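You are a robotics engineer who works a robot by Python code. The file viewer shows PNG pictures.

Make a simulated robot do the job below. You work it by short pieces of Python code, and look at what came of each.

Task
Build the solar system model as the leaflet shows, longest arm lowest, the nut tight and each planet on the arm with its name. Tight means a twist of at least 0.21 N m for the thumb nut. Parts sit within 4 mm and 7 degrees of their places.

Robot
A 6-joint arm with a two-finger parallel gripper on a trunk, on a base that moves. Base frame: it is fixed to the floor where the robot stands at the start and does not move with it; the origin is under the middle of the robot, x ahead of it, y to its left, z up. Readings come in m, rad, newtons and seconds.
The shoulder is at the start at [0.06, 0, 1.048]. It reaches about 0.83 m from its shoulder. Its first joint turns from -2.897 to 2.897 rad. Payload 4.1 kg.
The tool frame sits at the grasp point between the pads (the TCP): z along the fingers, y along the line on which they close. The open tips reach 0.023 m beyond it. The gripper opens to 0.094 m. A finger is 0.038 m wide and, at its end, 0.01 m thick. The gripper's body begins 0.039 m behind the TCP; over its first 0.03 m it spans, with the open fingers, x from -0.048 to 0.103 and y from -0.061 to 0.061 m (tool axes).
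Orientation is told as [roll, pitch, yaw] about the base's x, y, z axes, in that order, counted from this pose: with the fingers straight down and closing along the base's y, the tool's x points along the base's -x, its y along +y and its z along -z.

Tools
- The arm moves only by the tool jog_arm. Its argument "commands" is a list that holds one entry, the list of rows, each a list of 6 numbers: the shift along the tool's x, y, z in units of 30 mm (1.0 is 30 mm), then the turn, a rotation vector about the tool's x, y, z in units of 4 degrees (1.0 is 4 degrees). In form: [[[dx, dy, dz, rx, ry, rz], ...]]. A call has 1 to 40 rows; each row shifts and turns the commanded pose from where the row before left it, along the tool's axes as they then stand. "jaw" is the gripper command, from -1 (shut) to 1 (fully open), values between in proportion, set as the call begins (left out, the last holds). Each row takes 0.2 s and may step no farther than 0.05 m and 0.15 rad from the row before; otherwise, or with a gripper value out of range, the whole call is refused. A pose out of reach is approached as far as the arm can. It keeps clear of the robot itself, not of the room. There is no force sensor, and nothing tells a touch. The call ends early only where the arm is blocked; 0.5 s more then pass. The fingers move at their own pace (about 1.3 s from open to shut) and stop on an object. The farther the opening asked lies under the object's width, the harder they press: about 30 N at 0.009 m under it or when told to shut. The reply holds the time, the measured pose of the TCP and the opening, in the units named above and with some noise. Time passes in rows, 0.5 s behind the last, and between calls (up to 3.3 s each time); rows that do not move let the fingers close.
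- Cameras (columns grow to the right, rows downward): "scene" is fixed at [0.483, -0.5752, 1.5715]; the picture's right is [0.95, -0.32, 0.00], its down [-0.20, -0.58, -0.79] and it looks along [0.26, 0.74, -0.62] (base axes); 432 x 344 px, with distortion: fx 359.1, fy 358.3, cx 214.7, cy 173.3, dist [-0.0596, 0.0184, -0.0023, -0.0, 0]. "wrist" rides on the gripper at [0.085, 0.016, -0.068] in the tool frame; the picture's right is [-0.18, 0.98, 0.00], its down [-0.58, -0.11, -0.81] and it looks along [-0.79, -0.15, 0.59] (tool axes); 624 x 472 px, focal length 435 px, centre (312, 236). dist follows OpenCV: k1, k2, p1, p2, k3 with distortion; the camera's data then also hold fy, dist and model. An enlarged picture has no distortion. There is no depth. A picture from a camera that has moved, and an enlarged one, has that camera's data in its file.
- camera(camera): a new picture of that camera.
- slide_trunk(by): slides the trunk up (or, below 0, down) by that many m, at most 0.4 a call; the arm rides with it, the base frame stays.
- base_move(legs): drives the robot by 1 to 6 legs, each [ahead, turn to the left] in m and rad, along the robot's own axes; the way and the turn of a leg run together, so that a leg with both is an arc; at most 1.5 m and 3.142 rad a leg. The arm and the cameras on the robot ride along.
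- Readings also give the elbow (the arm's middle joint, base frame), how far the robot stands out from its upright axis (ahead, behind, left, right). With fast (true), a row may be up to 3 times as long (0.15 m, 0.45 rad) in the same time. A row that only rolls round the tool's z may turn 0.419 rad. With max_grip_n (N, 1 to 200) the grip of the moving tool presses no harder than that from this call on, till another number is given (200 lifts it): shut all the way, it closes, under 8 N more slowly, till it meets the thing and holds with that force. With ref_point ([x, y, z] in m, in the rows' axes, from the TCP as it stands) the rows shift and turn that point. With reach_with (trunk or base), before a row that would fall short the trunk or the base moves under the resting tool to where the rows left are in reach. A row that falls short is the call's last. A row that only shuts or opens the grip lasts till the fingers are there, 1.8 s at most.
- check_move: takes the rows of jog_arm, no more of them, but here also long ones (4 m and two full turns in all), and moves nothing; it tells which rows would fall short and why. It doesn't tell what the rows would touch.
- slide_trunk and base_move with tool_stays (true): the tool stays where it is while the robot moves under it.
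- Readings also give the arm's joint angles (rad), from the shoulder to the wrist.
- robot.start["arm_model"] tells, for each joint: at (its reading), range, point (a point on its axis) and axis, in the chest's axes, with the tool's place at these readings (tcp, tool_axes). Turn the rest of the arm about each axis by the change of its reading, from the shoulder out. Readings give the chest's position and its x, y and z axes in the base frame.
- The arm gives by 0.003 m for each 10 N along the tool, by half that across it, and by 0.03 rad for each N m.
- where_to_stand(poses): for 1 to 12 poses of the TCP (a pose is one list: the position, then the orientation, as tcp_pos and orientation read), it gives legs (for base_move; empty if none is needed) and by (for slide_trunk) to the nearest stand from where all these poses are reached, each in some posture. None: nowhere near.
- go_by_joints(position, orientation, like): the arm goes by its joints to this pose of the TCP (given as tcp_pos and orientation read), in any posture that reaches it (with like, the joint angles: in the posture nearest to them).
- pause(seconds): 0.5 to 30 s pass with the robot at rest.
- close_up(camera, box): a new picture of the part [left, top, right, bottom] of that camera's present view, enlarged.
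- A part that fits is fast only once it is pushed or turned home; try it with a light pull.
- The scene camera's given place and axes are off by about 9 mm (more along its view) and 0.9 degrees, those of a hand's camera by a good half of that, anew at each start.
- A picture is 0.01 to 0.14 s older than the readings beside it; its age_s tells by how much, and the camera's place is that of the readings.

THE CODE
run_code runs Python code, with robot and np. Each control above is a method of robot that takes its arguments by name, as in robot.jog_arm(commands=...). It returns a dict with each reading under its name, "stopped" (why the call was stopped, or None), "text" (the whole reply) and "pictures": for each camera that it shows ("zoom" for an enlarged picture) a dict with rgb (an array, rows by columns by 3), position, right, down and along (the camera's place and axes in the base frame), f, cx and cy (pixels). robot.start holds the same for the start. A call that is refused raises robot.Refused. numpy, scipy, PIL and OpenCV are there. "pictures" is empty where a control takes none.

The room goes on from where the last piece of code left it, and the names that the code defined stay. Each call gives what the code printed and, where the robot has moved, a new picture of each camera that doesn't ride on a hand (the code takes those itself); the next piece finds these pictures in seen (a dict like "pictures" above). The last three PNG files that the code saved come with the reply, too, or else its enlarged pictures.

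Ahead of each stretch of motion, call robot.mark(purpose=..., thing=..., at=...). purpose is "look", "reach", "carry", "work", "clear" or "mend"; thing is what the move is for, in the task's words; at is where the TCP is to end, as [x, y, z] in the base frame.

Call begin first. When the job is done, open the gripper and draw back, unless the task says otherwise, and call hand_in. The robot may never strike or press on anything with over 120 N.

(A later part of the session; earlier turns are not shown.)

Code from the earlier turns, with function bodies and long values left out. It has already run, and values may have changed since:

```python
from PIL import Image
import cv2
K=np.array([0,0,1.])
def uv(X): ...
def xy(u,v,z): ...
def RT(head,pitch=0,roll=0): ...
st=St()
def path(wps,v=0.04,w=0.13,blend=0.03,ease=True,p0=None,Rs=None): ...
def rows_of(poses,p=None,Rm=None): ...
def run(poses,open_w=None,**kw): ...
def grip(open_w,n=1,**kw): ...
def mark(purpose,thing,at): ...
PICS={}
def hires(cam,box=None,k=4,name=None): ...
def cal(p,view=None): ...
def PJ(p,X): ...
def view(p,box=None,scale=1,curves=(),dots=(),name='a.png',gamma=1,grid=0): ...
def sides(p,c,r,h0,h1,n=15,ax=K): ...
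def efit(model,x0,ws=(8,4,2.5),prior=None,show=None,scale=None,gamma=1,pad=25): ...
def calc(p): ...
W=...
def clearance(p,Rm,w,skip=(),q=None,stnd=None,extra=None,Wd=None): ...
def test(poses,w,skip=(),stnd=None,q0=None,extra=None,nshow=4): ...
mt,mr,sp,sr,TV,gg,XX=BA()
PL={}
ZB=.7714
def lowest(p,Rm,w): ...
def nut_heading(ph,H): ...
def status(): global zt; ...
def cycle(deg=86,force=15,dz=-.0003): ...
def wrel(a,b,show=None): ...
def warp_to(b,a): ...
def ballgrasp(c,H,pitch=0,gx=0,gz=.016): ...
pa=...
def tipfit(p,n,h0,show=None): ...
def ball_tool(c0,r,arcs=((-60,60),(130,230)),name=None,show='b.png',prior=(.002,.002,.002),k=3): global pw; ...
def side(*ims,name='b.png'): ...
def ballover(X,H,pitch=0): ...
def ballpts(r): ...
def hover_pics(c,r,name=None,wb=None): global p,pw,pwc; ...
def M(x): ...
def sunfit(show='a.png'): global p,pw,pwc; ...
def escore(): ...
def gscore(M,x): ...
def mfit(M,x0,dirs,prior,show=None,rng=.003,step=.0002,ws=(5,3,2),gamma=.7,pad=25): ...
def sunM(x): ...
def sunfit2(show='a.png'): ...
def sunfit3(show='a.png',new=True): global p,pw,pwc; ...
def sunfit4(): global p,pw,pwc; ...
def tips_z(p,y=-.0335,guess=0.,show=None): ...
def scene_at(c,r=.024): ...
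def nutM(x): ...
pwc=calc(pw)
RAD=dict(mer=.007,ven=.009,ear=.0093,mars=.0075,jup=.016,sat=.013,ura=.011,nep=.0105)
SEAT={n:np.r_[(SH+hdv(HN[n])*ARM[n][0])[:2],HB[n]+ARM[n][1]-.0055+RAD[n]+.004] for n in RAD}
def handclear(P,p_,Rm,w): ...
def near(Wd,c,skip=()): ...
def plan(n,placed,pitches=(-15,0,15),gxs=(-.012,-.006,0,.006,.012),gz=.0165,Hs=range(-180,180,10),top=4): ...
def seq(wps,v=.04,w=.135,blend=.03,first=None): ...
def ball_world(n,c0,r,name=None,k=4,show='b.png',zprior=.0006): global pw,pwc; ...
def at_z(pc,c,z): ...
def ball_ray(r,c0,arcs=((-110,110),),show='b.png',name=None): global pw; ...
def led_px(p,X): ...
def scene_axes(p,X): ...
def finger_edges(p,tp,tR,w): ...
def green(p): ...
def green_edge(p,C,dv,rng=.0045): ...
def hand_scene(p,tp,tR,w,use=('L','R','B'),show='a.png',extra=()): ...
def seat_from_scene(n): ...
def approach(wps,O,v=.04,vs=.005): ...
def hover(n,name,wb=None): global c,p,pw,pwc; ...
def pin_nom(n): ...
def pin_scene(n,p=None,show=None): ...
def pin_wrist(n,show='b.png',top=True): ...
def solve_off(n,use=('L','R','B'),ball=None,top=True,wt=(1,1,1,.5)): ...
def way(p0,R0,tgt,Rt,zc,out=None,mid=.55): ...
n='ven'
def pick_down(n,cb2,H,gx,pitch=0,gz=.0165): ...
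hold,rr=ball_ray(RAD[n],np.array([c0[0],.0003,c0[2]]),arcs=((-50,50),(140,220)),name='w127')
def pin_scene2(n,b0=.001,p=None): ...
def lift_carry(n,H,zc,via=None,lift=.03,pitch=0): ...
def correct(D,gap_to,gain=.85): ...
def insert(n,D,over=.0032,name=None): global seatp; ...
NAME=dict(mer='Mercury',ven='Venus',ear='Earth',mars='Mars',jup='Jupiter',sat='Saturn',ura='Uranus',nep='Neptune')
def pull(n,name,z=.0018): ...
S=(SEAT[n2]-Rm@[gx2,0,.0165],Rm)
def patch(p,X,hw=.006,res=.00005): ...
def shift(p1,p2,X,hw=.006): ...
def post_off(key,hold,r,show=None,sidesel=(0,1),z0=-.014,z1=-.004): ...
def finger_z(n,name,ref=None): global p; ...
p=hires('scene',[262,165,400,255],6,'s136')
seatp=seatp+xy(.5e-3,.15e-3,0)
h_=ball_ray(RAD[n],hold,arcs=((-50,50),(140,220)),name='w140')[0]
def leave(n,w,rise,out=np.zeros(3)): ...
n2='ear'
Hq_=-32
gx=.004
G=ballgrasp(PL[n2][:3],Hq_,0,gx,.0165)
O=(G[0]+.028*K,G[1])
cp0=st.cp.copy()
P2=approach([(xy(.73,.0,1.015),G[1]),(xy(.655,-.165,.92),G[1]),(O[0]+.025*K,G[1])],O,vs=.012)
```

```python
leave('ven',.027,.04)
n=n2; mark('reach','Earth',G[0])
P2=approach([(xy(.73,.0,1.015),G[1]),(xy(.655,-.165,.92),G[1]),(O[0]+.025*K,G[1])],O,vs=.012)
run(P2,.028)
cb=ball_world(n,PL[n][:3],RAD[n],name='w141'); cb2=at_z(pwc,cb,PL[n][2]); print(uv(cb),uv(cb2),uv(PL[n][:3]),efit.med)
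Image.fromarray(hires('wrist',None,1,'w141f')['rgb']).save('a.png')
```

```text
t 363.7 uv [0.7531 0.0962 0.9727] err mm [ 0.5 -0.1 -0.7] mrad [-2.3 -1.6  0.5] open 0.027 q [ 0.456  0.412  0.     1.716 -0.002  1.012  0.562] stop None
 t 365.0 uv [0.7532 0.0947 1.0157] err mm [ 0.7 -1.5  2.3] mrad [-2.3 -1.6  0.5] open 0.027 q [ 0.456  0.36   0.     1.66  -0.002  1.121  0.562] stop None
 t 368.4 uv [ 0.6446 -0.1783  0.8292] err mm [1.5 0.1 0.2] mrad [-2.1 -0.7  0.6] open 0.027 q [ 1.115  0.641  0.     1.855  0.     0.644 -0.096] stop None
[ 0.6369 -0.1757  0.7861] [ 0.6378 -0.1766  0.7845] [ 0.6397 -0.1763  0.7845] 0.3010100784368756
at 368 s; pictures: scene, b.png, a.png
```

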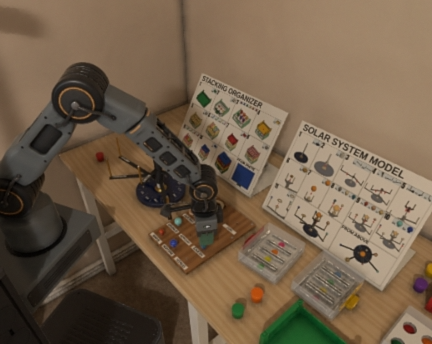

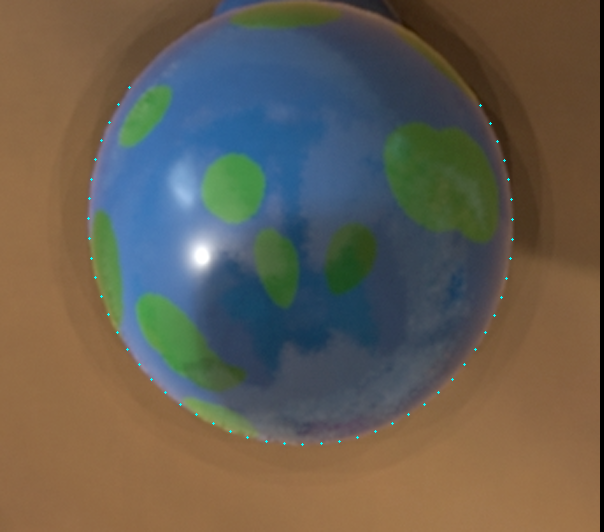

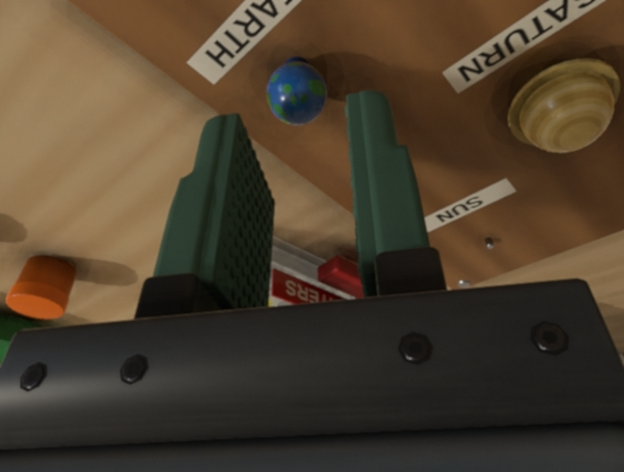

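```python
def setrad(n,r): SEAT[n][2]+=r-RAD[n]; RAD[n]=r
setrad('ear',.0095)
cb2=at_z(pwc,cb,ZB+.004+RAD[n]); print(uv(cb2))
g=pick_down(n,cb2,Hq_,gx)
grip(0)
c0=st.cR.T@(cb2-st.cp)
hold,rr=ball_ray(RAD[n],np.array([c0[0],.0003,c0[2]]),arcs=((-50,50),(140,220)),name='w142'); print(c0*1e3,hold*1e3,rr,efit.med)
W['p_ear']=np.array([[9,9,9,.009]])
P,O=lift_carry(n,Hq_,1.025,via=[(xy(.66,-.15,.98),st.cR),(xy(.75,.07,1.045),st.cR)])
ex=np.array([[*hold,RAD[n]],[*(hold+[0,0,.005]),RAD[n]]])
test(P,.016,extra=ex,skip=('ear',),nshow=6)
print(np.round([uv(a) for a,_ in P],3)[-10:])
```

```text
[ 0.6376 -0.1764  0.7849]
 t 369.8 uv [ 0.6406 -0.1793  0.802 ] err mm [-0.2 -0.5  0.6] mrad [-2.3 -1.6  0.5] open 0.027 q [ 1.122  0.702  0.     1.859  0.     0.581 -0.103] stop None
 t 370.5 uv [ 0.6407 -0.1793  0.8018] err mm [-0.1 -0.6  0.4] mrad [-2.3 -1.6  0.5] open 0.0172 q [ 1.122  0.702  0.     1.859  0.     0.579 -0.103] stop None
[ 4.   0.3 16.5] [ 3.4492  0.5081 16.0311] 0.009412877826663352 0.16192624359514762
n 21 ikerr 0.0000 qend [0.3  0.42 0.   1.7  0.   1.02 0.72] min|q6| 0.59 q4 1.63..1.87 maxstep 0.09 [(23.8, 'p_sun', 'finger', 17), (25.7, 'p_mer', 'finger', 19), (29.7, 'p_ven', 'finger', 20), (32.0, 'mer', 'finger', 20), (40.7, 'ven', 'finger', 20), (45.7, 'nut', 'finger', 20)]
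[[0.729 0.019 1.03 ]
 [0.743 0.053 1.04 ]
 [0.75  0.089 1.041]
 [0.75  0.126 1.033]
 [0.751 0.159 1.021]
 [0.751 0.168 0.991]
 [0.751 0.168 0.983]
 [0.751 0.168 0.978]
 [0.751 0.168 0.976]
 [0.751 0.168 0.975]]
at 371 s; pictures: scene, b.png
```

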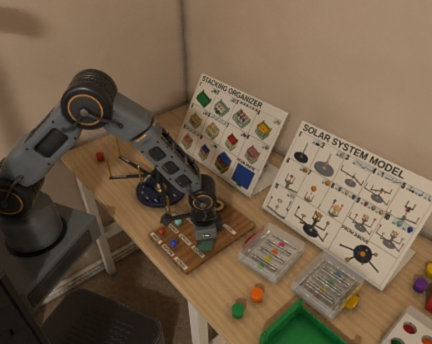

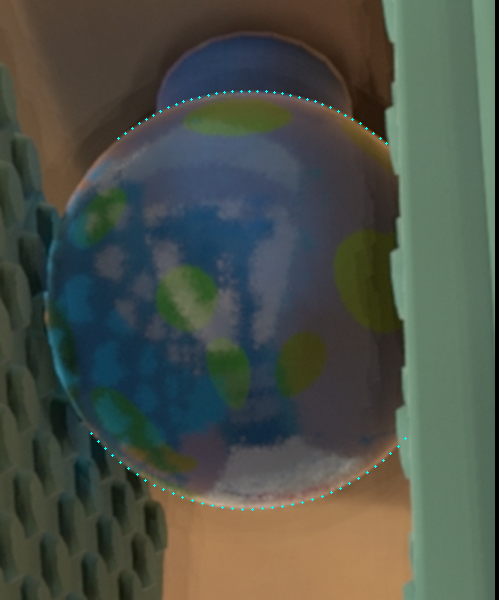

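```python
hold=mt+(hold-mt)*RAD[n]/rr; print(hold*1e3)
P,O=lift_carry(n,Hq_,1.025,via=[(xy(.66,-.15,.98),st.cR),(xy(.75,.07,1.045),st.cR)])
mark('carry','Earth',ballover(SEAT[n],Hq_)[0])
run(P)
h_,rr=ball_ray(RAD[n],hold,arcs=((-50,50),(140,220)),name='w143',show='c.png'); print('hold',h_*1e3,rr,(mt+(h_-mt)*RAD[n]/rr)*1e3)
hover(n,'w144')
D=solve_off(n)
```

```text
[ 2.6815  0.3381 16.8464]
 t 375.1 uv [0.75   0.1686 0.9766] err mm [-0.2  0.3  1.3] mrad [-2.3 -1.6  0.5] open 0.0172 q [ 0.3    0.415  0.     1.698 -0.002  1.028  0.717] stop None
hold [ 2.6632  0.4033 16.8427] 0.009445792406655032 [ 2.1827  0.2973 17.3528]
L 0.65 3 0.06 | R 1.26 12 0.10 | B nan 0 0.00 | 
lat [0.97 0.94] y [-1.42  0.97  0.95] res [ 0.01 -0.01  0.  ] -> off uv [1.4386 0.5604] gap 6.735959182071419
at 375 s; pictures: scene, c.png, b.png, a.png
```

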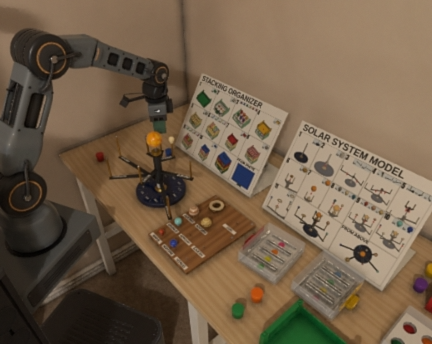

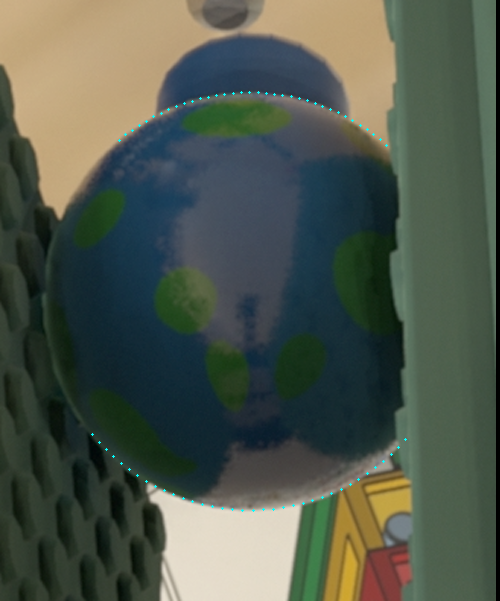

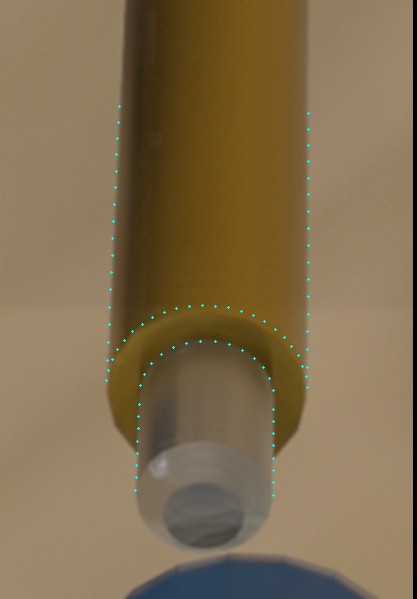

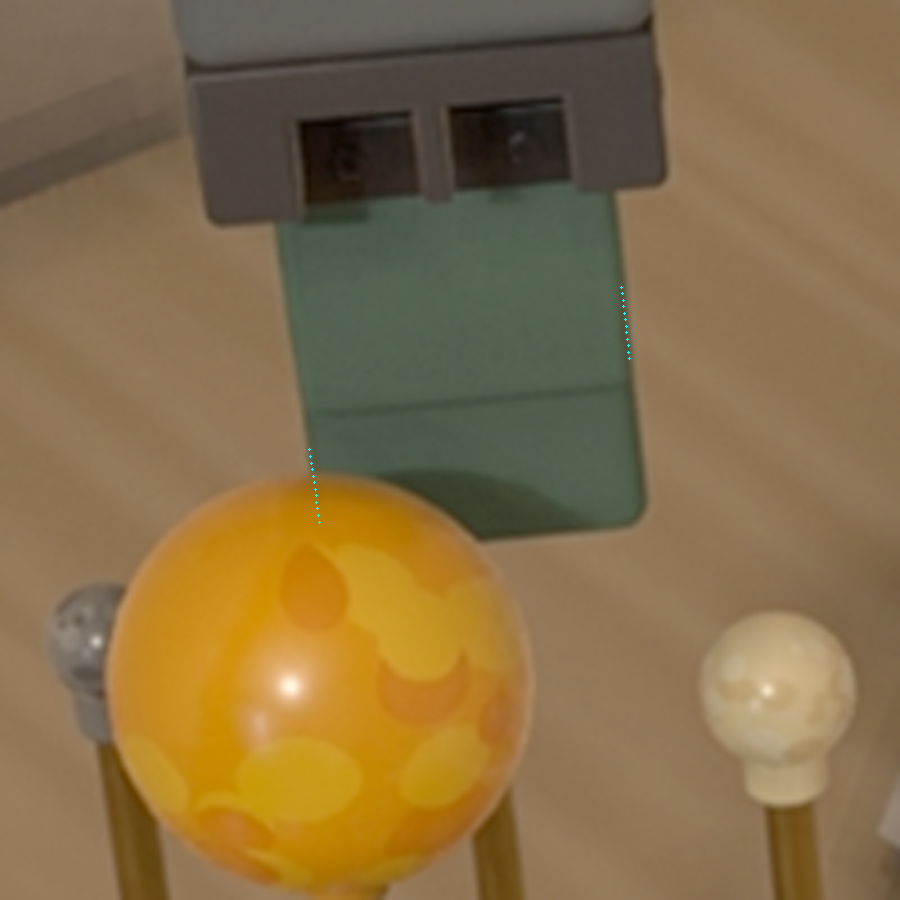

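```python
EDG=dict(Lz=(.007,.017),Rz=(.007,.017),Bx=(-.010,.010))
def finger_edges(p,tp,tR,w):
    l,upv=scene_axes(p,tp); h=w/2; out={}
    for nm,s in(('L',-1),('R',1)):
        cands=[np.array([sx*.016,sy*(h+.007),0]) for sx in(1,-1) for sy in(1,-1)]; a=max(cands,key=lambda v:s*(tR@v)@l)
        z0,z1=EDG[nm+'z']; out[nm]=np.linspace(tp+tR@(a+[0,0,z0]),tp+tR@(a+[0,0,z1]),12)+s*l*.003
    sy=-np.sign((tp-p['position'])@tR[:,1])
    dd=tR[:,0]; nrm=np.cross(dd,tp-p['position']); nrm/=np.linalg.norm(nrm); nrm*=-np.sign(nrm[2])
    out['B']=np.linspace(tp+tR@[EDG['Bx'][0],sy*(h+.007),.020],tp+tR@[EDG['Bx'][1],sy*(h+.007),.020],14)+nrm*.003
    return out,l,upv
EDG.update(Lz=(-.012,-.002),Bx=(-.0135,-.0085))
hold=mt+(np.array([2.66,.40,16.84])*1e-3-mt)*1.0015; print(hold*1e3)
D=solve_off(n)
```

```text
[ 2.5344  0.3723 16.9733]
L 0.31 12 0.11 | R 1.26 12 0.10 | B 2.02 8 0.16 | 
lat [0.63 0.94] y [-1.42  0.97  0.78  2.14] res [-0.05  0.1  -0.09 -0.35] -> off uv [1.4223 0.7612] gap 7.151649692424511
at 375 s; pictures: b.png, a.png
```

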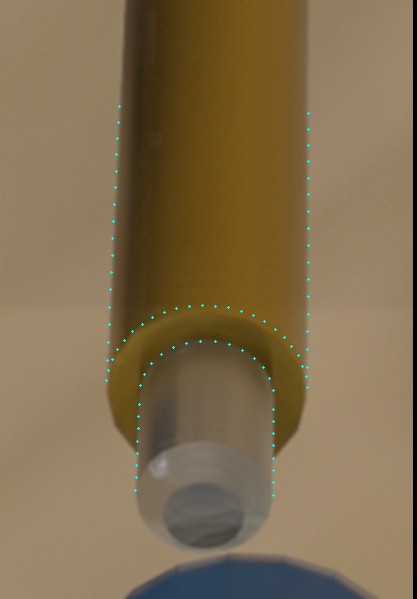

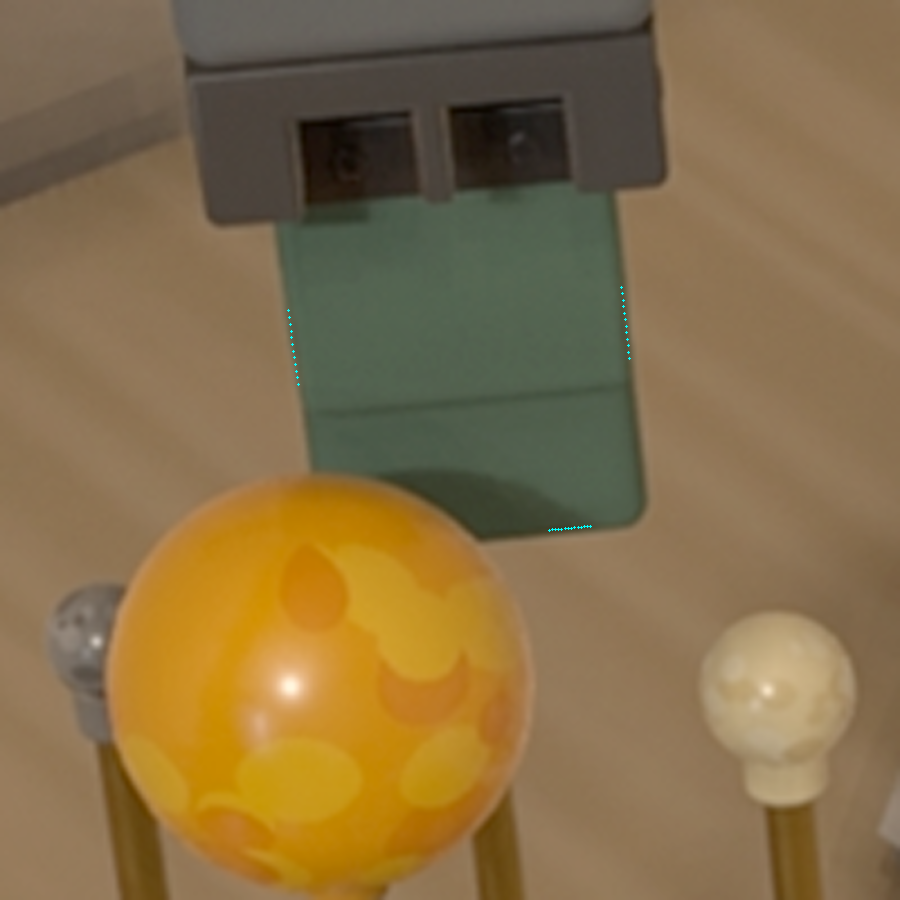

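```python
def correct(D,gap_to,gain=1.):
    gap=D[2]-RAD[n]-.004; dz=max(gap-gap_to,0); L=np.r_[D[:2],0]*gain; c0=st.cp.copy()
    print('shift',uv(-L)*1e3,'down',dz*1e3)
    run([(c0-L*g_-dz*f*K,st.cR) for f,g_ in ((.25,.7),(.55,1),(.82,1),(1,1))])
correct(D,.0018,1.)
hover(n,'w145')
D=solve_off(n,top=False)
```

```text
shift [-1.4223 -0.7612 -0.    ] down 5.351649692424512
 t 376.1 uv [0.75   0.1668 0.9719] err mm [ 1.3 -0.7  1.9] mrad [-2.3 -1.6  0.5] open 0.0172 q [ 0.302  0.421  0.     1.71  -0.002  1.011  0.716] stop None
L 0.52 12 0.11 | R 1.55 12 0.08 | B nan 0 0.00 | 
lat [0.84 1.23] y [-1.5   0.64  1.03] res [ 0.01 -0.   -0.01] -> off uv [ 0.2634 -0.2183] gap 0.6662725267494677
at 376 s; pictures: scene, b.png, a.png
```

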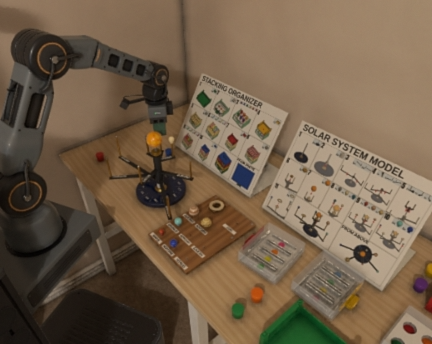

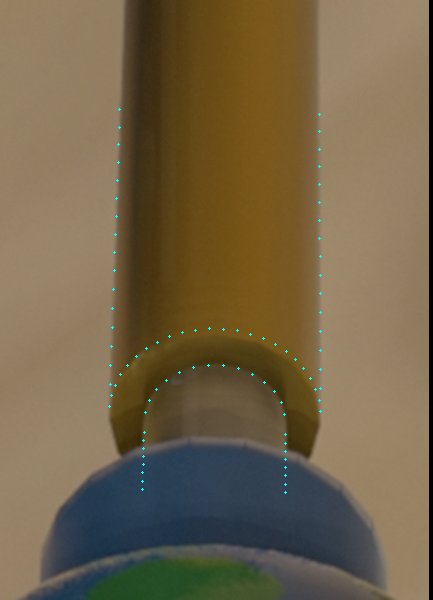

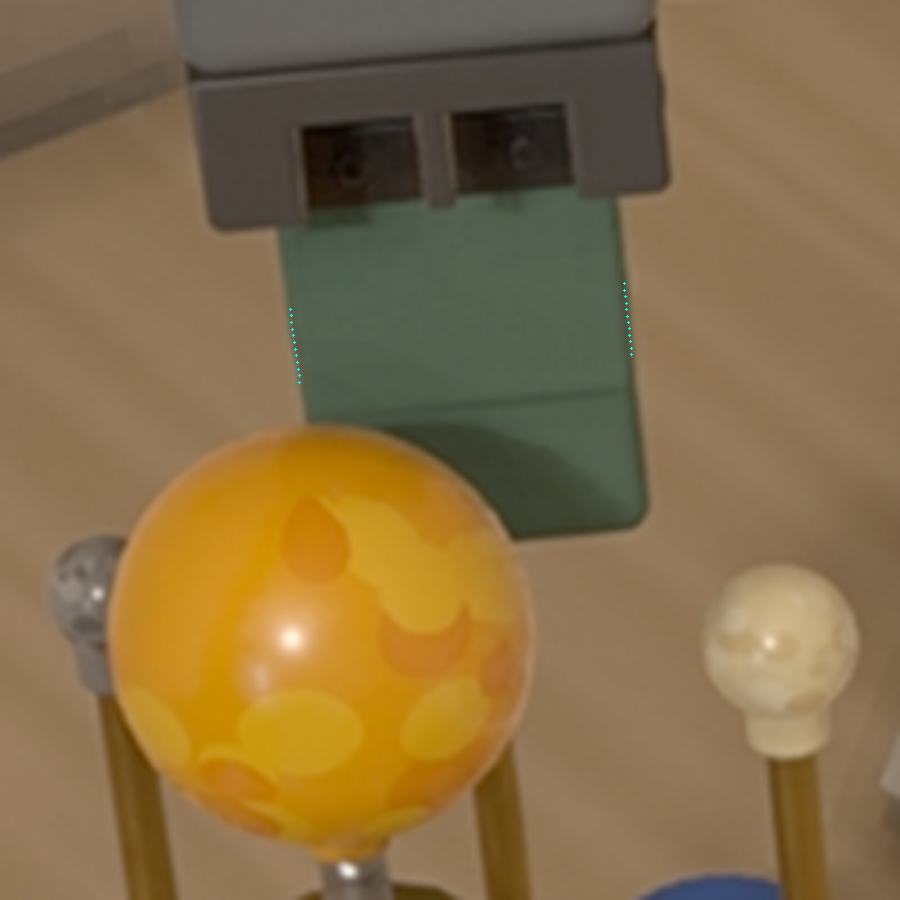

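```python
def green_edge(p,C,dv,rng=.0045):
    g=green(p); ts=np.arange(-rng,rng,.0001); out=[]
    for X in C:
        q=PJ(p,X+np.outer(ts,dv))-.5; v=cv2.remap(g,q[:,0].astype('f4')[None],q[:,1].astype('f4')[None],cv2.INTER_LINEAR)[0]
        ins=np.where(v>max(4,.45*v[:10].mean()))[0]
        if len(ins)<8 or ins[-1]>len(ts)-14: continue
        e=ins[-1]; hi=np.median(v[max(e-16,0):max(e-6,1)]); lo=np.median(v[min(e+10,len(v)-2):min(e+18,len(v))]); m=(hi+lo)/2
        if hi-lo<7: continue
        j=max(e-8,0)
        while j<len(v)-1 and v[j+1]>m: j+=1
        if j<len(v)-1: out.append(ts[j]+.0001*(v[j]-m)/max(v[j]-v[j+1],1e-3))
    return (np.median(out),len(out),np.std(out)) if len(out)>=3 else (np.nan,len(out),0)
def post_lat(n,p,z0,z1,show=None):
    T=pin_nom(n); l,upv=scene_axes(p,T)
    return mfit(lambda x:[(p,s_) for s_ in sides(p,T+x[0]*l,x[1],z0,z1,20)],[0,.0029],[[1,0]],(.003,.0002),show,rng=.0015,ws=(3,2))[0]
for k in('s144','s145'):
    print(k,[round(1e3*(post_lat(m,cal(PICS[k]),*zz)-post_lat(m,pa,*zz)),2) for m,zz in(('ear',(-.045,-.03)),('ven',(-.03,-.012)),('mer',(-.04,-.02)))])
D=solve_off(n,top=False)
```

```text
s144 [np.float64(-0.1), np.float64(-0.06), np.float64(-0.17)]
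s145 [np.float64(-0.08), np.float64(0.01), np.float64(-0.16)]
L 0.52 12 0.11 | R 1.55 12 0.09 | B 1.25 14 0.08 | 
lat [0.84 1.23] y [-1.5   0.64  1.03  1.37] res [-0.04  0.09 -0.09 -0.3 ] -> off uv [ 0.2312 -0.111 ] gap 0.9306489995445869
at 376 s; pictures: b.png, a.png
```

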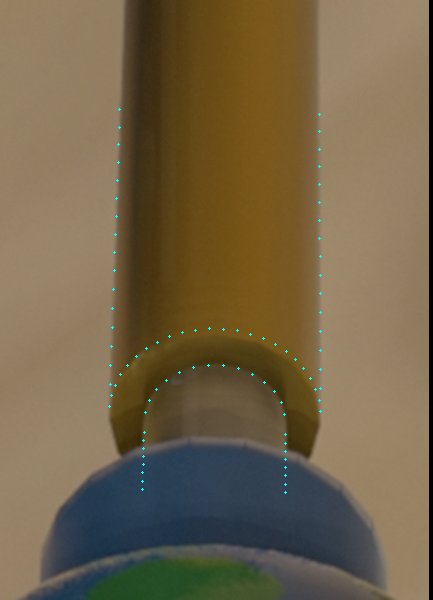

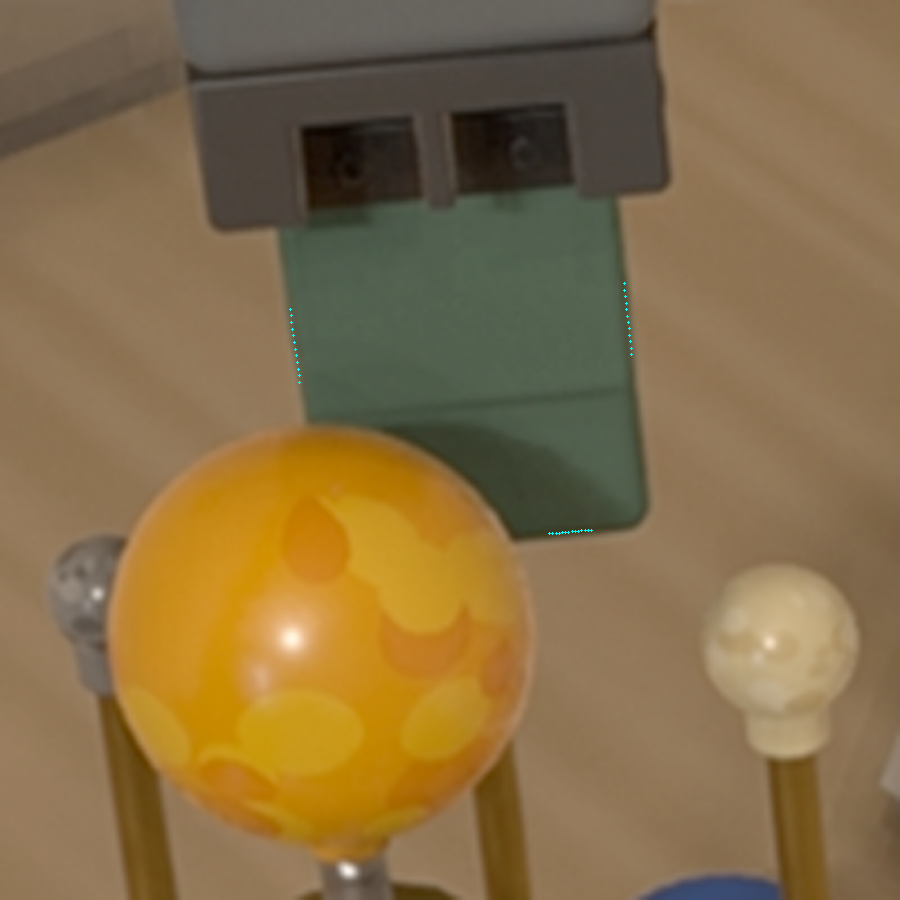

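```python
def insert(n,D,over=.0038):
    global seatp
    gap=D[2]-RAD[n]-.004; L=np.r_[D[:2],0]; c0=st.cp.copy(); seatp=c0-L-(gap+.0055)*K
    mark('work',NAME[n],seatp); tot=gap+.0055+over
    run([(c0-L-z*K,st.cR) for z in np.linspace(0,tot,int(np.ceil(tot/.0014))+1)[1:]])
insert(n,D)
e=finger_z(n,'s146','s145')
h_=ball_ray(RAD[n],hold,arcs=((-50,50),(140,220)),name='w146')[0]; print(h_*1e3,post_off('w146',h_,RAD[n],z0=-.0075,z1=-.0052))
c=seatp+st.cR@hold; q=PJ(p,c)[0]; view(p,[q[0]-100,q[1]-80,q[0]+100,q[1]+180],3.5,gamma=.7,name='a.png');
```

```text
t 377.9 uv [0.75   0.1668 0.9638] err mm [ 1.5 -0.8  4. ] mrad [-2.6 -3.6  0.5] open 0.0172 q [ 0.3    0.431  0.     1.717 -0.002  0.991  0.719] stop None
L 0.53 10 0.10 | R 1.53 12 0.07 | B 1.21 14 0.21 | 
cmd z -3.80 lat 1.03 B 1.21 arm [ 0.09 -0.32  0.99]
[ 2.5585  0.309  16.9829] (np.float64(-0.0038612556031602167), np.float64(0.6928276822465013))
at 378 s; pictures: scene, b.png, a.png
```

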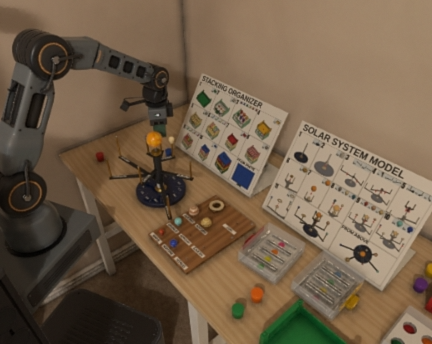

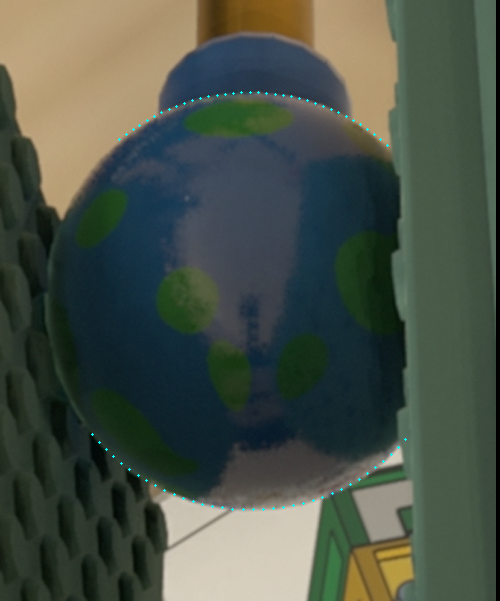

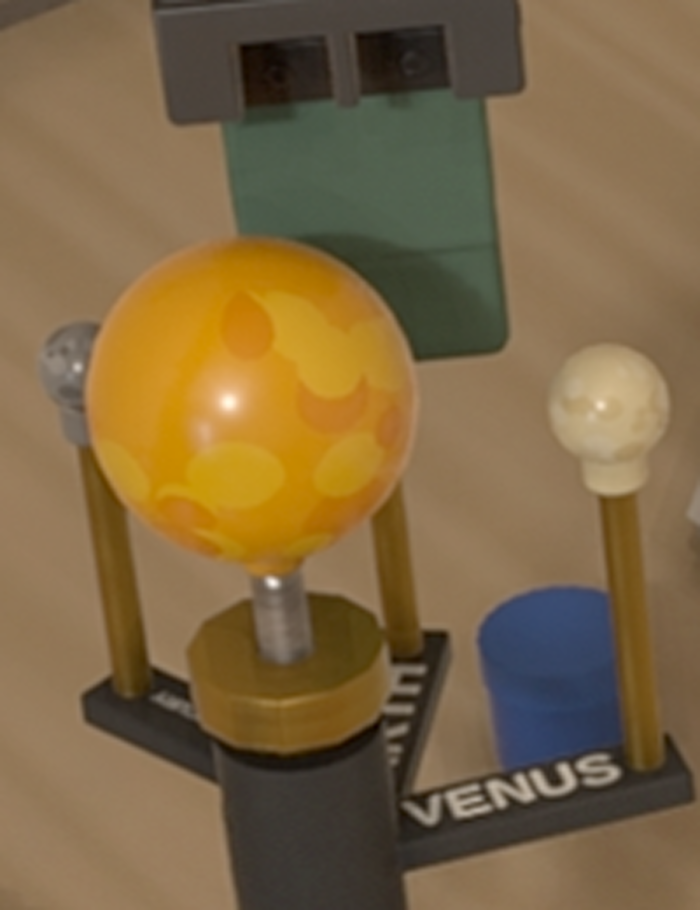

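```python
def pull(n,name,ref,z=.001):
    z0=(st.cp-seatp)[2]
    run([(seatp+(z0+(z-z0)*f)*K,st.cR) for f in (.4,.7,.89,1)])
    return finger_z(n,name,ref)
e=pull(n,'s147','s146',.0011)
```

```text
t 378.8 uv [0.7482 0.1676 0.9651] err mm [-0.2 -0.   0.4] mrad [-2.3 -1.6 -0.5] open 0.0172 q [ 0.302  0.428  0.     1.719 -0.002  0.995  0.717] stop None
L 0.50 10 0.08 | R 1.52 12 0.11 | B 1.36 9 0.09 | 
cmd z 1.10 lat 1.01 B 1.36 arm [-0.02  0.21  1.  ]
at 379 s; pictures: scene, 1394_zoom.png, 1395_zoom.png
```

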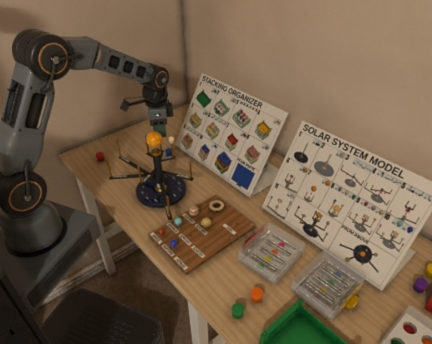

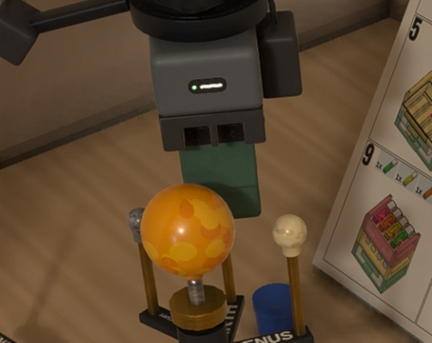

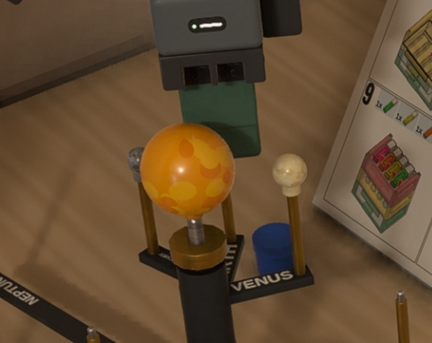

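```python
W['p_ear']=np.array([[*SEAT['ear'],RAD['ear']]])
def search2(n,Hs,ps,gxs,gz=.0165,top=12):
    r=RAD[n]; w=2*r+.008; c=PL[n][:3]; P=near(W,c,('p_'+n,)); out=[]
    for H in Hs:
        for pt_ in ps:
            Rm=RT(H,pt_)
            for gx in gxs:
                p=c-Rm@[gx,0,gz]
                if lowest(p,Rm,w)<ZB+.002: continue
                d=min(handclear(P,p+k*K,Rm,w) for k in(0,.02)); out.append((round(float(d)*1e3,1),H,pt_,round(float(gx),4)))
    return sorted(out,reverse=True)
for pt_ in (-20,-15,-10,0,10,15,20,25):
    o=search2('mars',range(-180,180,10),[pt_],(-.012,-.006,0,.006,.012)); print(pt_,o[:7])
```

```text
-20 [(2.5, -180, -20, -0.012), (-0.9, 170, -20, -0.012), (-1.8, -170, -20, -0.012), (-3.4, 160, -20, -0.012), (-4.6, -120, -20, -0.012), (-4.8, 120, -20, -0.012), (-5.3, -160, -20, -0.012)]
-15 [(2.7, 170, -15, -0.006), (1.8, -180, -15, -0.006), (0.8, -180, -15, -0.012), (0.1, 160, -15, -0.006), (-2.7, 170, -15, -0.012), (-3.0, 150, -15, -0.006), (-3.9, 160, -15, -0.012)]
-10 [(6.8, 170, -10, 0.0), (5.1, 160, -10, 0.0), (2.0, 150, -10, 0.0), (1.3, 170, -10, -0.006), (1.2, -180, -10, 0.0), (0.5, -140, -10, 0.0), (0.1, -180, -10, -0.006)]
0 [(0.9, 170, 0, 0.012), (0.4, 160, 0, 0.012), (-0.0, -180, 0, 0.012), (-0.4, 150, 0, 0.012), (-0.4, -30, 0, -0.012), (-0.6, 40, 0, -0.012), (-0.6, -140, 0, 0.012)]
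10 [(2.0, -30, 10, 0.0), (0.5, 40, 10, 0.0), (-0.9, 30, 10, 0.0), (-1.5, -40, 10, 0.0), (-2.3, -20, 10, 0.006), (-2.3, -20, 10, 0.0), (-2.8, 30, 10, 0.006)]
15 [(-2.0, 30, 15, 0.006), (-2.3, -20, 15, 0.006), (-3.0, -30, 15, 0.006), (-3.9, -20, 15, 0.012), (-4.3, 0, 15, 0.006), (-4.4, 10, 15, 0.006), (-4.7, 40, 15, 0.006)]
20 [(-3.4, -20, 20, 0.012), (-3.7, 10, 20, 0.012), (-3.7, 0, 20, 0.012), (-4.1, -10, 20, 0.012), (-4.5, 20, 20, 0.012), (-4.6, 60, 20, 0.012), (-4.8, -60, 20, 0.012)]
25 [(3.0, 10, 25, 0.012), (2.7, 0, 25, 0.012), (-0.7, -10, 25, 0.012), (-1.0, 20, 25, 0.012), (-2.1, 70, 25, 0.012), (-3.1, -20, 25, 0.012), (-4.0, -60, 25, 0.012)]
at 379 s; pictures: none, as the robot has not moved
```

```python
from scipy.optimize import minimize
print([(j['range']) for j in robot.start['arm_model']['joints']] if isinstance(robot.start['arm_model'],dict) and 'joints' in robot.start['arm_model'] else robot.start['arm_model'])
U_=W['ura']; e_=U_[np.linalg.norm(U_[:,:2]-SEAT['ura'][:2],axis=1)<.015]; print(np.round([np.r_[uv(a[:3]),a[3]] for a in e_],4)[[0,1,2,3,4,5,6,7,8,9,-2,-1]],len(e_))
def lowest2(p,Rm,w):
    return min((p+Rm@[a,b,.0205])[2] for a in(-.017,.017) for b in(-w/2-.008,w/2+.008))-.0025
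def gopt(n,H,gzmax=.0185,gxm=.012,rollmax=15,x0=None,ew=.007,floor=.002):
    r=RAD[n]; w=2*r+ew; c=PL[n][:3]; P=near(W,c,('p_'+n,)); best=None
    def ev(x):
        Rm=RT(H,x[0],x[1]); p=c-Rm@[x[2]*1e-3,0,x[3]*1e-3]
        return min(handclear(P,p+k*K,Rm,w) for k in(0,.02))*1e3,(lowest2(p,Rm,w)-ZB)*1e3
    def f(x): d,fl=ev(x); return -min(d,14)+10*max(0,floor*1e3-fl)+.02*abs(x[0])+.05*abs(x[1])
    for s in x0 or ([0,0,0,17],[10,0,-5,18],[-10,0,5,18],[25,0,10,18]):
        o=minimize(f,s,method='Nelder-Mead',bounds=[(-35,35),(-rollmax,rollmax),(-gxm*1e3,gxm*1e3),(14,gzmax*1e3)],options=dict(maxfev=220,initial_simplex=np.array(s)+np.vstack([np.zeros(4),np.diag([5,4,4,-1.])])))
        if best is None or o.fun<best.fun: best=o
    return H,np.round(best.x,1),np.round(ev(best.x),1)
for H in (-60,-50,-40,-30,-20,0,20,30,40,50,-130,-140,-150,-160,180,160): print(*gopt('mars',H))
```

```text
{'at': [0.43441, 0.03805, 0.0, 1.93662, 0.0, 1.16693, -0.43441], 'range': [[-2.86234, 2.86234], [-1.46608, 2.05949], [0.0, 0.0], [0.03491, 2.56563], [-2.86234, 2.86234], [-2.00713, 2.00713], [-3.00197, 3.00197]], 'point': [[0.06, 0.0, -0.1608], [0.06, 0.0, 0.0001], [0.0632, -0.0015, 0.0936], [0.1036, -0.0203, 0.3106], [0.2064, -0.068, 0.3016], [0.3975, -0.1566, 0.2116], [0.3975, -0.1566, 0.1416]], 'axis': [[0.0, 0.0, -1.0], [0.421, 0.9071, 0.0], [0.0, 0.0, 0.0], [0.421, 0.9071, 0.0], [0.8341, -0.3871, -0.393], [0.4209, 0.9071, 0.0], [-0.0001, 0.0, -1.0]], 'slides': [False, False, False, False, False, False, False], 'tcp': [0.3975, -0.1566, 0.0346], 'tool_axes': [[-1.0, 0.0, 0.0001], [0.0, 1.0, 0.0], [-0.0001, 0.0, -1.0]]}
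[[ 0.6171 -0.0389  0.818   0.003 ]
 [ 0.6158 -0.0417  0.818   0.003 ]
 [ 0.6144 -0.0444  0.818   0.003 ]
 [ 0.6131 -0.0472  0.818   0.003 ]
 [ 0.6118 -0.0499  0.818   0.003 ]
 [ 0.6105 -0.0527  0.818   0.003 ]
 [ 0.6092 -0.0554  0.818   0.003 ]
 [ 0.6243 -0.0424  0.818   0.003 ]
 [ 0.623  -0.0452  0.818   0.003 ]
 [ 0.6216 -0.0479  0.818   0.003 ]
 [ 0.6145 -0.0535  0.8952  0.003 ]
 [ 0.6145 -0.0535  0.8983  0.003 ]] 42
-60 [ 10.5   0.1 -12.   18.5] [3.2 2. ]
-50 [ 10.6   0.1 -11.6  18.5] [6.1 2. ]
-40 [  9.2   2.  -12.   18.5] [9.9 2. ]
-30 [  4.7   8.9 -12.   18.5] [13.1  2. ]
-20 [  0.8  14.3 -11.9  18.4] [14.   2.2]
0 [  9.1  -0.3 -12.   17.9] [5.6 2. ]
20 [ -0.  -15.  -11.5  18.5] [10.7  2.4]
30 [  2.3 -12.7 -12.   18.5] [13.6  2. ]
40 [  6.2  -6.6 -12.   18.5] [11.7  2. ]
50 [  6.9  -5.5 -12.   18.5] [8.4 2. ]
-130 [-6.9  5.5 12.  18.5] [8.3 2. ]
-140 [-6.6  6.  12.  18.5] [11.8  2. ]
-150 [-3.9  9.7 12.  18.5] [14.   2.1]
-160 [-2.3 12.7 12.  18.5] [14.  2.]
180 [-6.1 -6.7 12.  18.5] [14.  2.]
160 [-7.6 -0.4 12.  18.5] [14.   3.3]
at 379 s; pictures: none, as the robot has not moved
```

```python
n2='mars'; r=RAD[n2]; w=2*r+.0075
for H,pt_,ro,gx,gz in ((-35,6,5,-.0115,.018),(-32,5,6,-.0115,.018),(-30,4,7,-.0115,.018),(-30,3,8,-.0115,.018),(-27,2,9,-.0115,.018)):
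    Rm=RT(H,pt_,ro); g=PL[n2][:3]-Rm@[gx,0,gz]
    print(H,pt_,ro,'floor %.1f'%((lowest2(g,Rm,w)-ZB)*1e3),[clearance(g+k*K,Rm,w,('p_mars',))[:2] for k in(0,.03,.06)])
RG=RT(-30,4,7); gx,gz=-.0115,.018
g=PL[n2][:3]-RG@[gx,0,gz]
test([(g+k*K,RG) for k in (.16,.12,.09,.06,.03,0)],w,skip=('p_mars',),nshow=6)
S=SEAT[n2]-RG@[gx,0,gz]
test([(S+k*K,RG) for k in (.06,.03,.01,0,-.003)],w,skip=('p_mars','mars'),nshow=6)
print(uv(g),uv(S))
```

```text
-35 6 5 floor 2.1 [[(11.0, 'ura', 'box'), (24.0, 'p_nep', 'finger')], [(11.1, 'ura', 'box'), (33.4, 'p_nep', 'finger')], [(15.2, 'ura', 'housing'), (53.6, 'p_nep', 'finger')]]
-32 5 6 floor 2.3 [[(10.7, 'ura', 'box'), (23.1, 'p_nep', 'finger')], [(10.7, 'ura', 'box'), (32.9, 'p_nep', 'finger')], [(15.2, 'ura', 'housing'), (53.0, 'p_nep', 'finger')]]
-30 4 7 floor 2.5 [[(10.9, 'ura', 'box'), (22.5, 'p_nep', 'finger')], [(10.9, 'ura', 'box'), (32.6, 'p_nep', 'finger')], [(15.0, 'ura', 'housing'), (52.6, 'p_nep', 'finger')]]
-30 3 8 floor 2.6 [[(11.5, 'ura', 'flange'), (22.3, 'p_nep', 'finger')], [(12.0, 'ura', 'box'), (32.5, 'p_nep', 'finger')], [(14.1, 'ura', 'housing'), (52.3, 'p_nep', 'finger')]]
-27 2 9 floor 2.8 [[(11.0, 'ura', 'flange'), (21.7, 'p_nep', 'finger')], [(11.6, 'ura', 'box'), (32.2, 'p_nep', 'finger')], [(14.0, 'ura', 'housing'), (51.9, 'p_nep', 'finger')]]
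Traceback (most recent call last):
  File "code260", line 7, in <module>
    test([(g+k*K,RG) for k in (.16,.12,.09,.06,.03,0)],w,skip=('p_mars',),nshow=6)
    ~~~~^^^^^^^^^^^^^^^^^^^^^^^^^^^^^^^^^^^^^^^^^^^^^^^^^^^^^^^^^^^^^^^^^^^^^^^^^^
  File "code43", line 52, in test
    q,e=ik(p,Rm,ch,hd,q); Q.append(q); bad=max(bad,e)
        ~~^^^^^^^^^^^^^^
  File "code16", line 17, in ik
    s=least_squares(f,np.clip(np.array(q0)[JI],RG[JI,0]+1e-3,RG[JI,1]-1e-3),bounds=(RG[JI,0],RG[JI,1])); q=np.zeros(7);q[JI]=s.x
                                               ~~^^^^^^
IndexError: index 3 is out of bounds for axis 0 with size 3
at 379 s; pictures: none, as the robot has not moved
```

```python
RG=np.array(robot.start['arm_model']['range'])
RM=RT(-30,3.5,7.5); gx,gz=-.0115,.018
g=PL[n2][:3]-RM@[gx,0,gz]; w=2*RAD[n2]+.0075
test([(g+k*K,RM) for k in (.16,.12,.09,.06,.03,0)],w,skip=('p_mars',),nshow=6)
S=SEAT[n2]-RM@[gx,0,gz]
test([(S+k*K,RM) for k in (.06,.03,.01,0,-.003)],w,skip=('p_mars','mars'),nshow=6)
print(uv(g),uv(S))
cp0=st.cp.copy(); st.cp=cp0+.05*K
O=(g+.024*K,RM)
wps=[(xy(.70,.07,1.05),RT(-31,1,3)),(xy(.585,-.055,1.0),RM),(g+xy(-.004,0,.14),RM),(O[0]+.02*K,RM)]
P2=approach(wps,O,vs=.01); st.cp=cp0
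test([(cp0+k*K,st.cR) for k in (.01,.02,.05)]+P2,.028,skip=('p_ear','ear'),nshow=6)
print(np.round([uv(a) for a,_ in P2],3))
```

```text
n 6 ikerr 0.0000 qend [ 1.02  0.47  0.    2.39  0.53  0.26 -0.55] min|q6| 0.26 q4 2.33..2.40 maxstep 0.14 [(11.4, 'ura', 'box', 4), (22.4, 'p_nep', 'finger', 5), (33.6, 'p_ura', 'finger', 5), (85.9, 'p_jup', 'finger', 5), (91.4, 'mars', 'housing', 4), (103.1, 'p_sat', 'box', 5)]
n 5 ikerr 0.0000 qend [ 0.53 -0.03  0.    2.39  0.15  0.67  0.34] min|q6| 0.67 q4 2.30..2.39 maxstep 0.10 [(37.4, 'p_sun', 'housing', 4), (55.1, 'nut', 'finger', 4), (59.5, 'mer', 'finger', 4), (62.8, 'shaft', 'finger', 4), (63.0, 'p_mer', 'housing', 4), (65.5, 'ven', 'finger', 4)]
[ 0.5684 -0.0515  0.8003] [0.6003 0.0893 0.953 ]
n 20 ikerr 0.0000 qend [ 1.02  0.39  0.    2.4   0.42  0.33 -0.44] min|q6| 0.33 q4 1.66..2.40 maxstep 0.14 [(11.4, 'ura', 'box', 18), (13.9, 'p_sun', 'finger', 3), (14.4, 'p_mars', 'finger', 19), (19.5, 'p_mer', 'finger', 0), (23.8, 'p_ven', 'finger', 0), (26.3, 'mer', 'finger', 0)]
[[ 0.74   0.151  1.021]
 [ 0.723  0.117  1.033]
 [ 0.706  0.084  1.044]
 [ 0.684  0.053  1.043]
 [ 0.659  0.025  1.032]
 [ 0.633 -0.003  1.021]
 [ 0.607 -0.031  1.01 ]
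 [ 0.585 -0.051  0.992]
 [ 0.571 -0.053  0.958]
 [ 0.565 -0.052  0.919]
 [ 0.567 -0.052  0.88 ]
 [ 0.568 -0.052  0.854]
 [ 0.568 -0.052  0.844]
 [ 0.568 -0.052  0.838]
 [ 0.568 -0.052  0.831]
 [ 0.568 -0.052  0.827]
 [ 0.568 -0.052  0.824]]
at 379 s; pictures: none, as the robot has not moved
```

```python
cp0=st.cp.copy(); st.cp=cp0+.06*K
wps=[(xy(.70,.07,1.058),RT(-31,1,3)),(xy(.575,-.052,1.0),RM),(g+xy(-.005,0,.14),RM),(O[0]+xy(-.001,0,.02),RM)]
P2=approach(wps,O,v=.036,vs=.01); st.cp=cp0
P1=[(cp0+.06*f*K,st.cR) for f in (.1,.32,.65,1)]
test(P1+P2,.028,skip=('p_ear','ear'),nshow=4)
print(robot.check_move(commands=[rows_of(P1+P2)])['text'][:400])
leave('ear',.028,.06)
n=n2; mark('reach','Mars',g)
run(P2,w)
cb=ball_world(n,PL[n][:3],RAD[n],name='w148'); cb2=at_z(pwc,cb,ZB+.004+RAD[n]); print(uv(cb),uv(cb2),uv(PL[n][:3]),efit.med)
pf=calc(hires('wrist',None,1,'w148f')); view(pf,scale=1.5,name='a.png',curves=[W['ura'][:,:3]]);
```

```text
n 23 ikerr 0.0000 qend [ 1.02  0.39  0.    2.4   0.42  0.33 -0.44] min|q6| 0.33 q4 1.64..2.41 maxstep 0.12 [(11.4, 'ura', 'box', 22), (14.4, 'p_mars', 'finger', 22), (16.5, 'p_sun', 'finger', 0), (19.5, 'p_mer', 'finger', 0)]
every row is in reach
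 t 379.8 uv [0.7496 0.1664 0.9657] err mm [ 1.1 -1.2  1. ] mrad [-3.3 -1.5  0.5] open 0.0281 q [ 0.302  0.426  0.     1.717 -0.002  0.997  0.717] stop None
 t 381.1 uv [0.7481 0.168  1.0264] err mm [-0.4  0.4  1.7] mrad [-2.3 -1.6  0.5] open 0.0281 q [ 0.3    0.351  0.     1.637 -0.002  1.154  0.719] stop None
 t 385.2 uv [ 0.5684 -0.0499  0.8251] err mm [-0.   1.6  0.8] mrad [-2.9  0.5 -3.5] open 0.022 q [ 1.012  0.379  0.     2.398  0.405  0.333 -0.408] stop None
[ 0.5804 -0.0563  0.7824] [ 0.58   -0.056   0.7829] [ 0.5804 -0.0558  0.7832] 0.25843032853371684
at 385 s; pictures: scene, b.png, a.png
```

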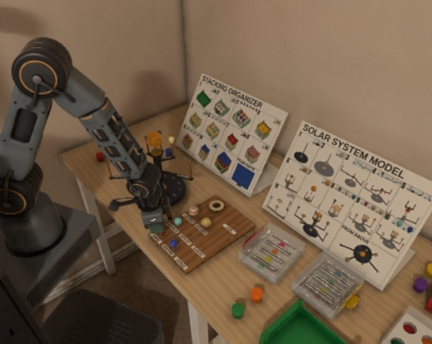

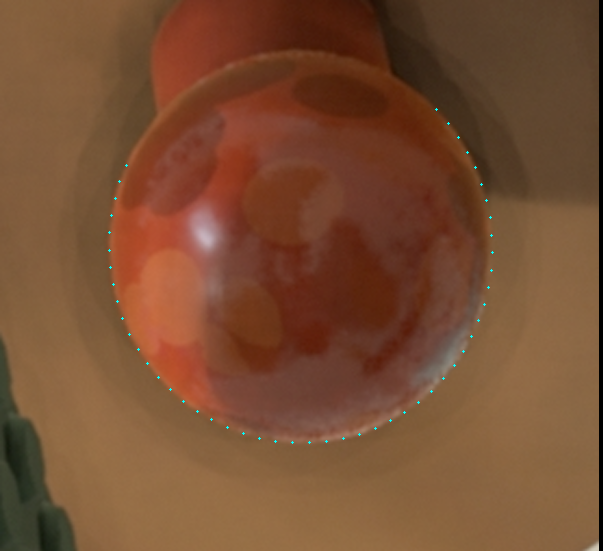

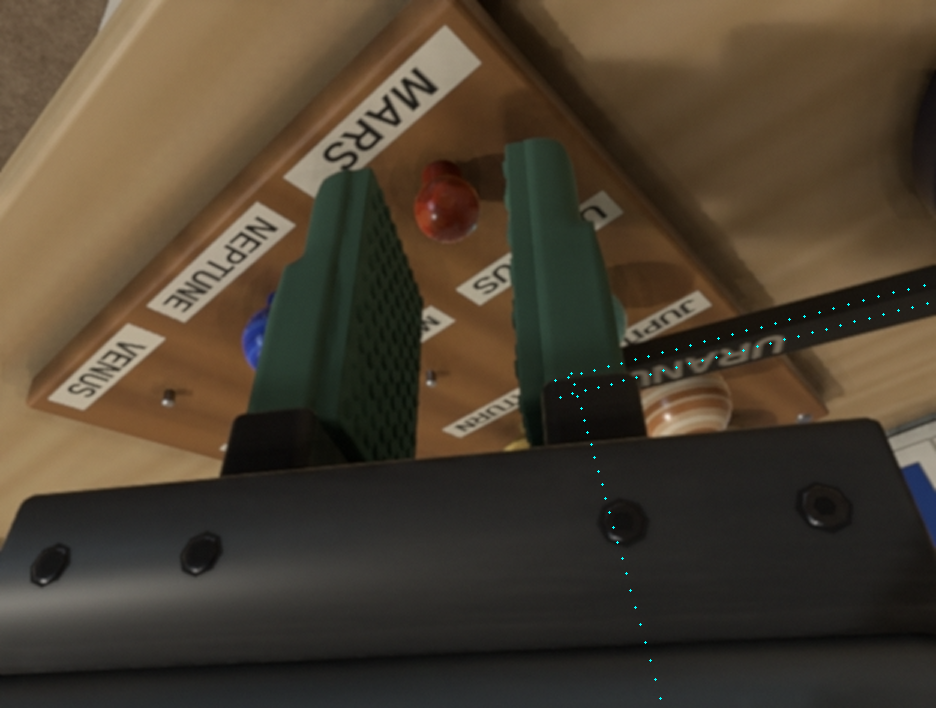

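```python
def pick_down(n,cb2,Rm,gx,gz=.0165):
    g=cb2-Rm@[gx,.0003,gz]; d=st.cp-g; h=d[2]; lat=d-h*K
    rows=[(g+K*h*f+lat*l,Rm) for f,l in((.8,.3),(.5,0),(.24,0),(.08,0),(.02,0),(0,0))]
    run(rows); return g
def lift_carry(n,Rm,zc,via=None,lift=.06):
    O=(SEAT[n]+.0115*K-Rm@hold,Rm); p0,R0=st.cp.copy(),st.cR.copy()
    a=[(p0+z*K,R0) for z in (.004,.012,.028)]
    wps=[(p0+lift*K,R0)]+(via or [])+[(np.r_[O[0][:2],zc],O[1]),(O[0]+.016*K,O[1])]
    b=path(wps,.04,.135,.025,ease=False,p0=a[-1][0],Rs=R0)
    c=[(O[0]+z*K,O[1]) for z in (.008,.003,.001,0)]
    return a+b+c,O
g=pick_down(n,cb2,RM,gx,gz)
grip(0)
c0=st.cR.T@(cb2-st.cp)
hold,rr=ball_ray(RAD[n],np.array([c0[0],.0003,c0[2]]),arcs=((-50,30),(150,230)),name='w149'); print(c0*1e3,hold*1e3,rr,efit.med,(mt+(hold-mt)*RAD[n]/rr)*1e3)
```

```text
t 386.5 uv [ 0.567  -0.0523  0.8008] err mm [-0.8 -0.2  0.8] mrad [-3.7  1.6 -5.6] open 0.022 q [ 1.018  0.466  0.     2.388  0.513  0.267 -0.527] stop None
 t 387.9 uv [ 0.567  -0.0521  0.8006] err mm [-0.7 -0.1  0.6] mrad [-3.7  1.6 -5.6] open 0.0137 q [ 1.018  0.466  0.     2.388  0.515  0.265 -0.529] stop None
[-11.5   0.3  18. ] [-11.4741   0.3676  18.0421] 0.007383078799209687 0.15895441327648865 [-13.0238   0.0744  19.4688]
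at 388 s; pictures: scene, b.png
```

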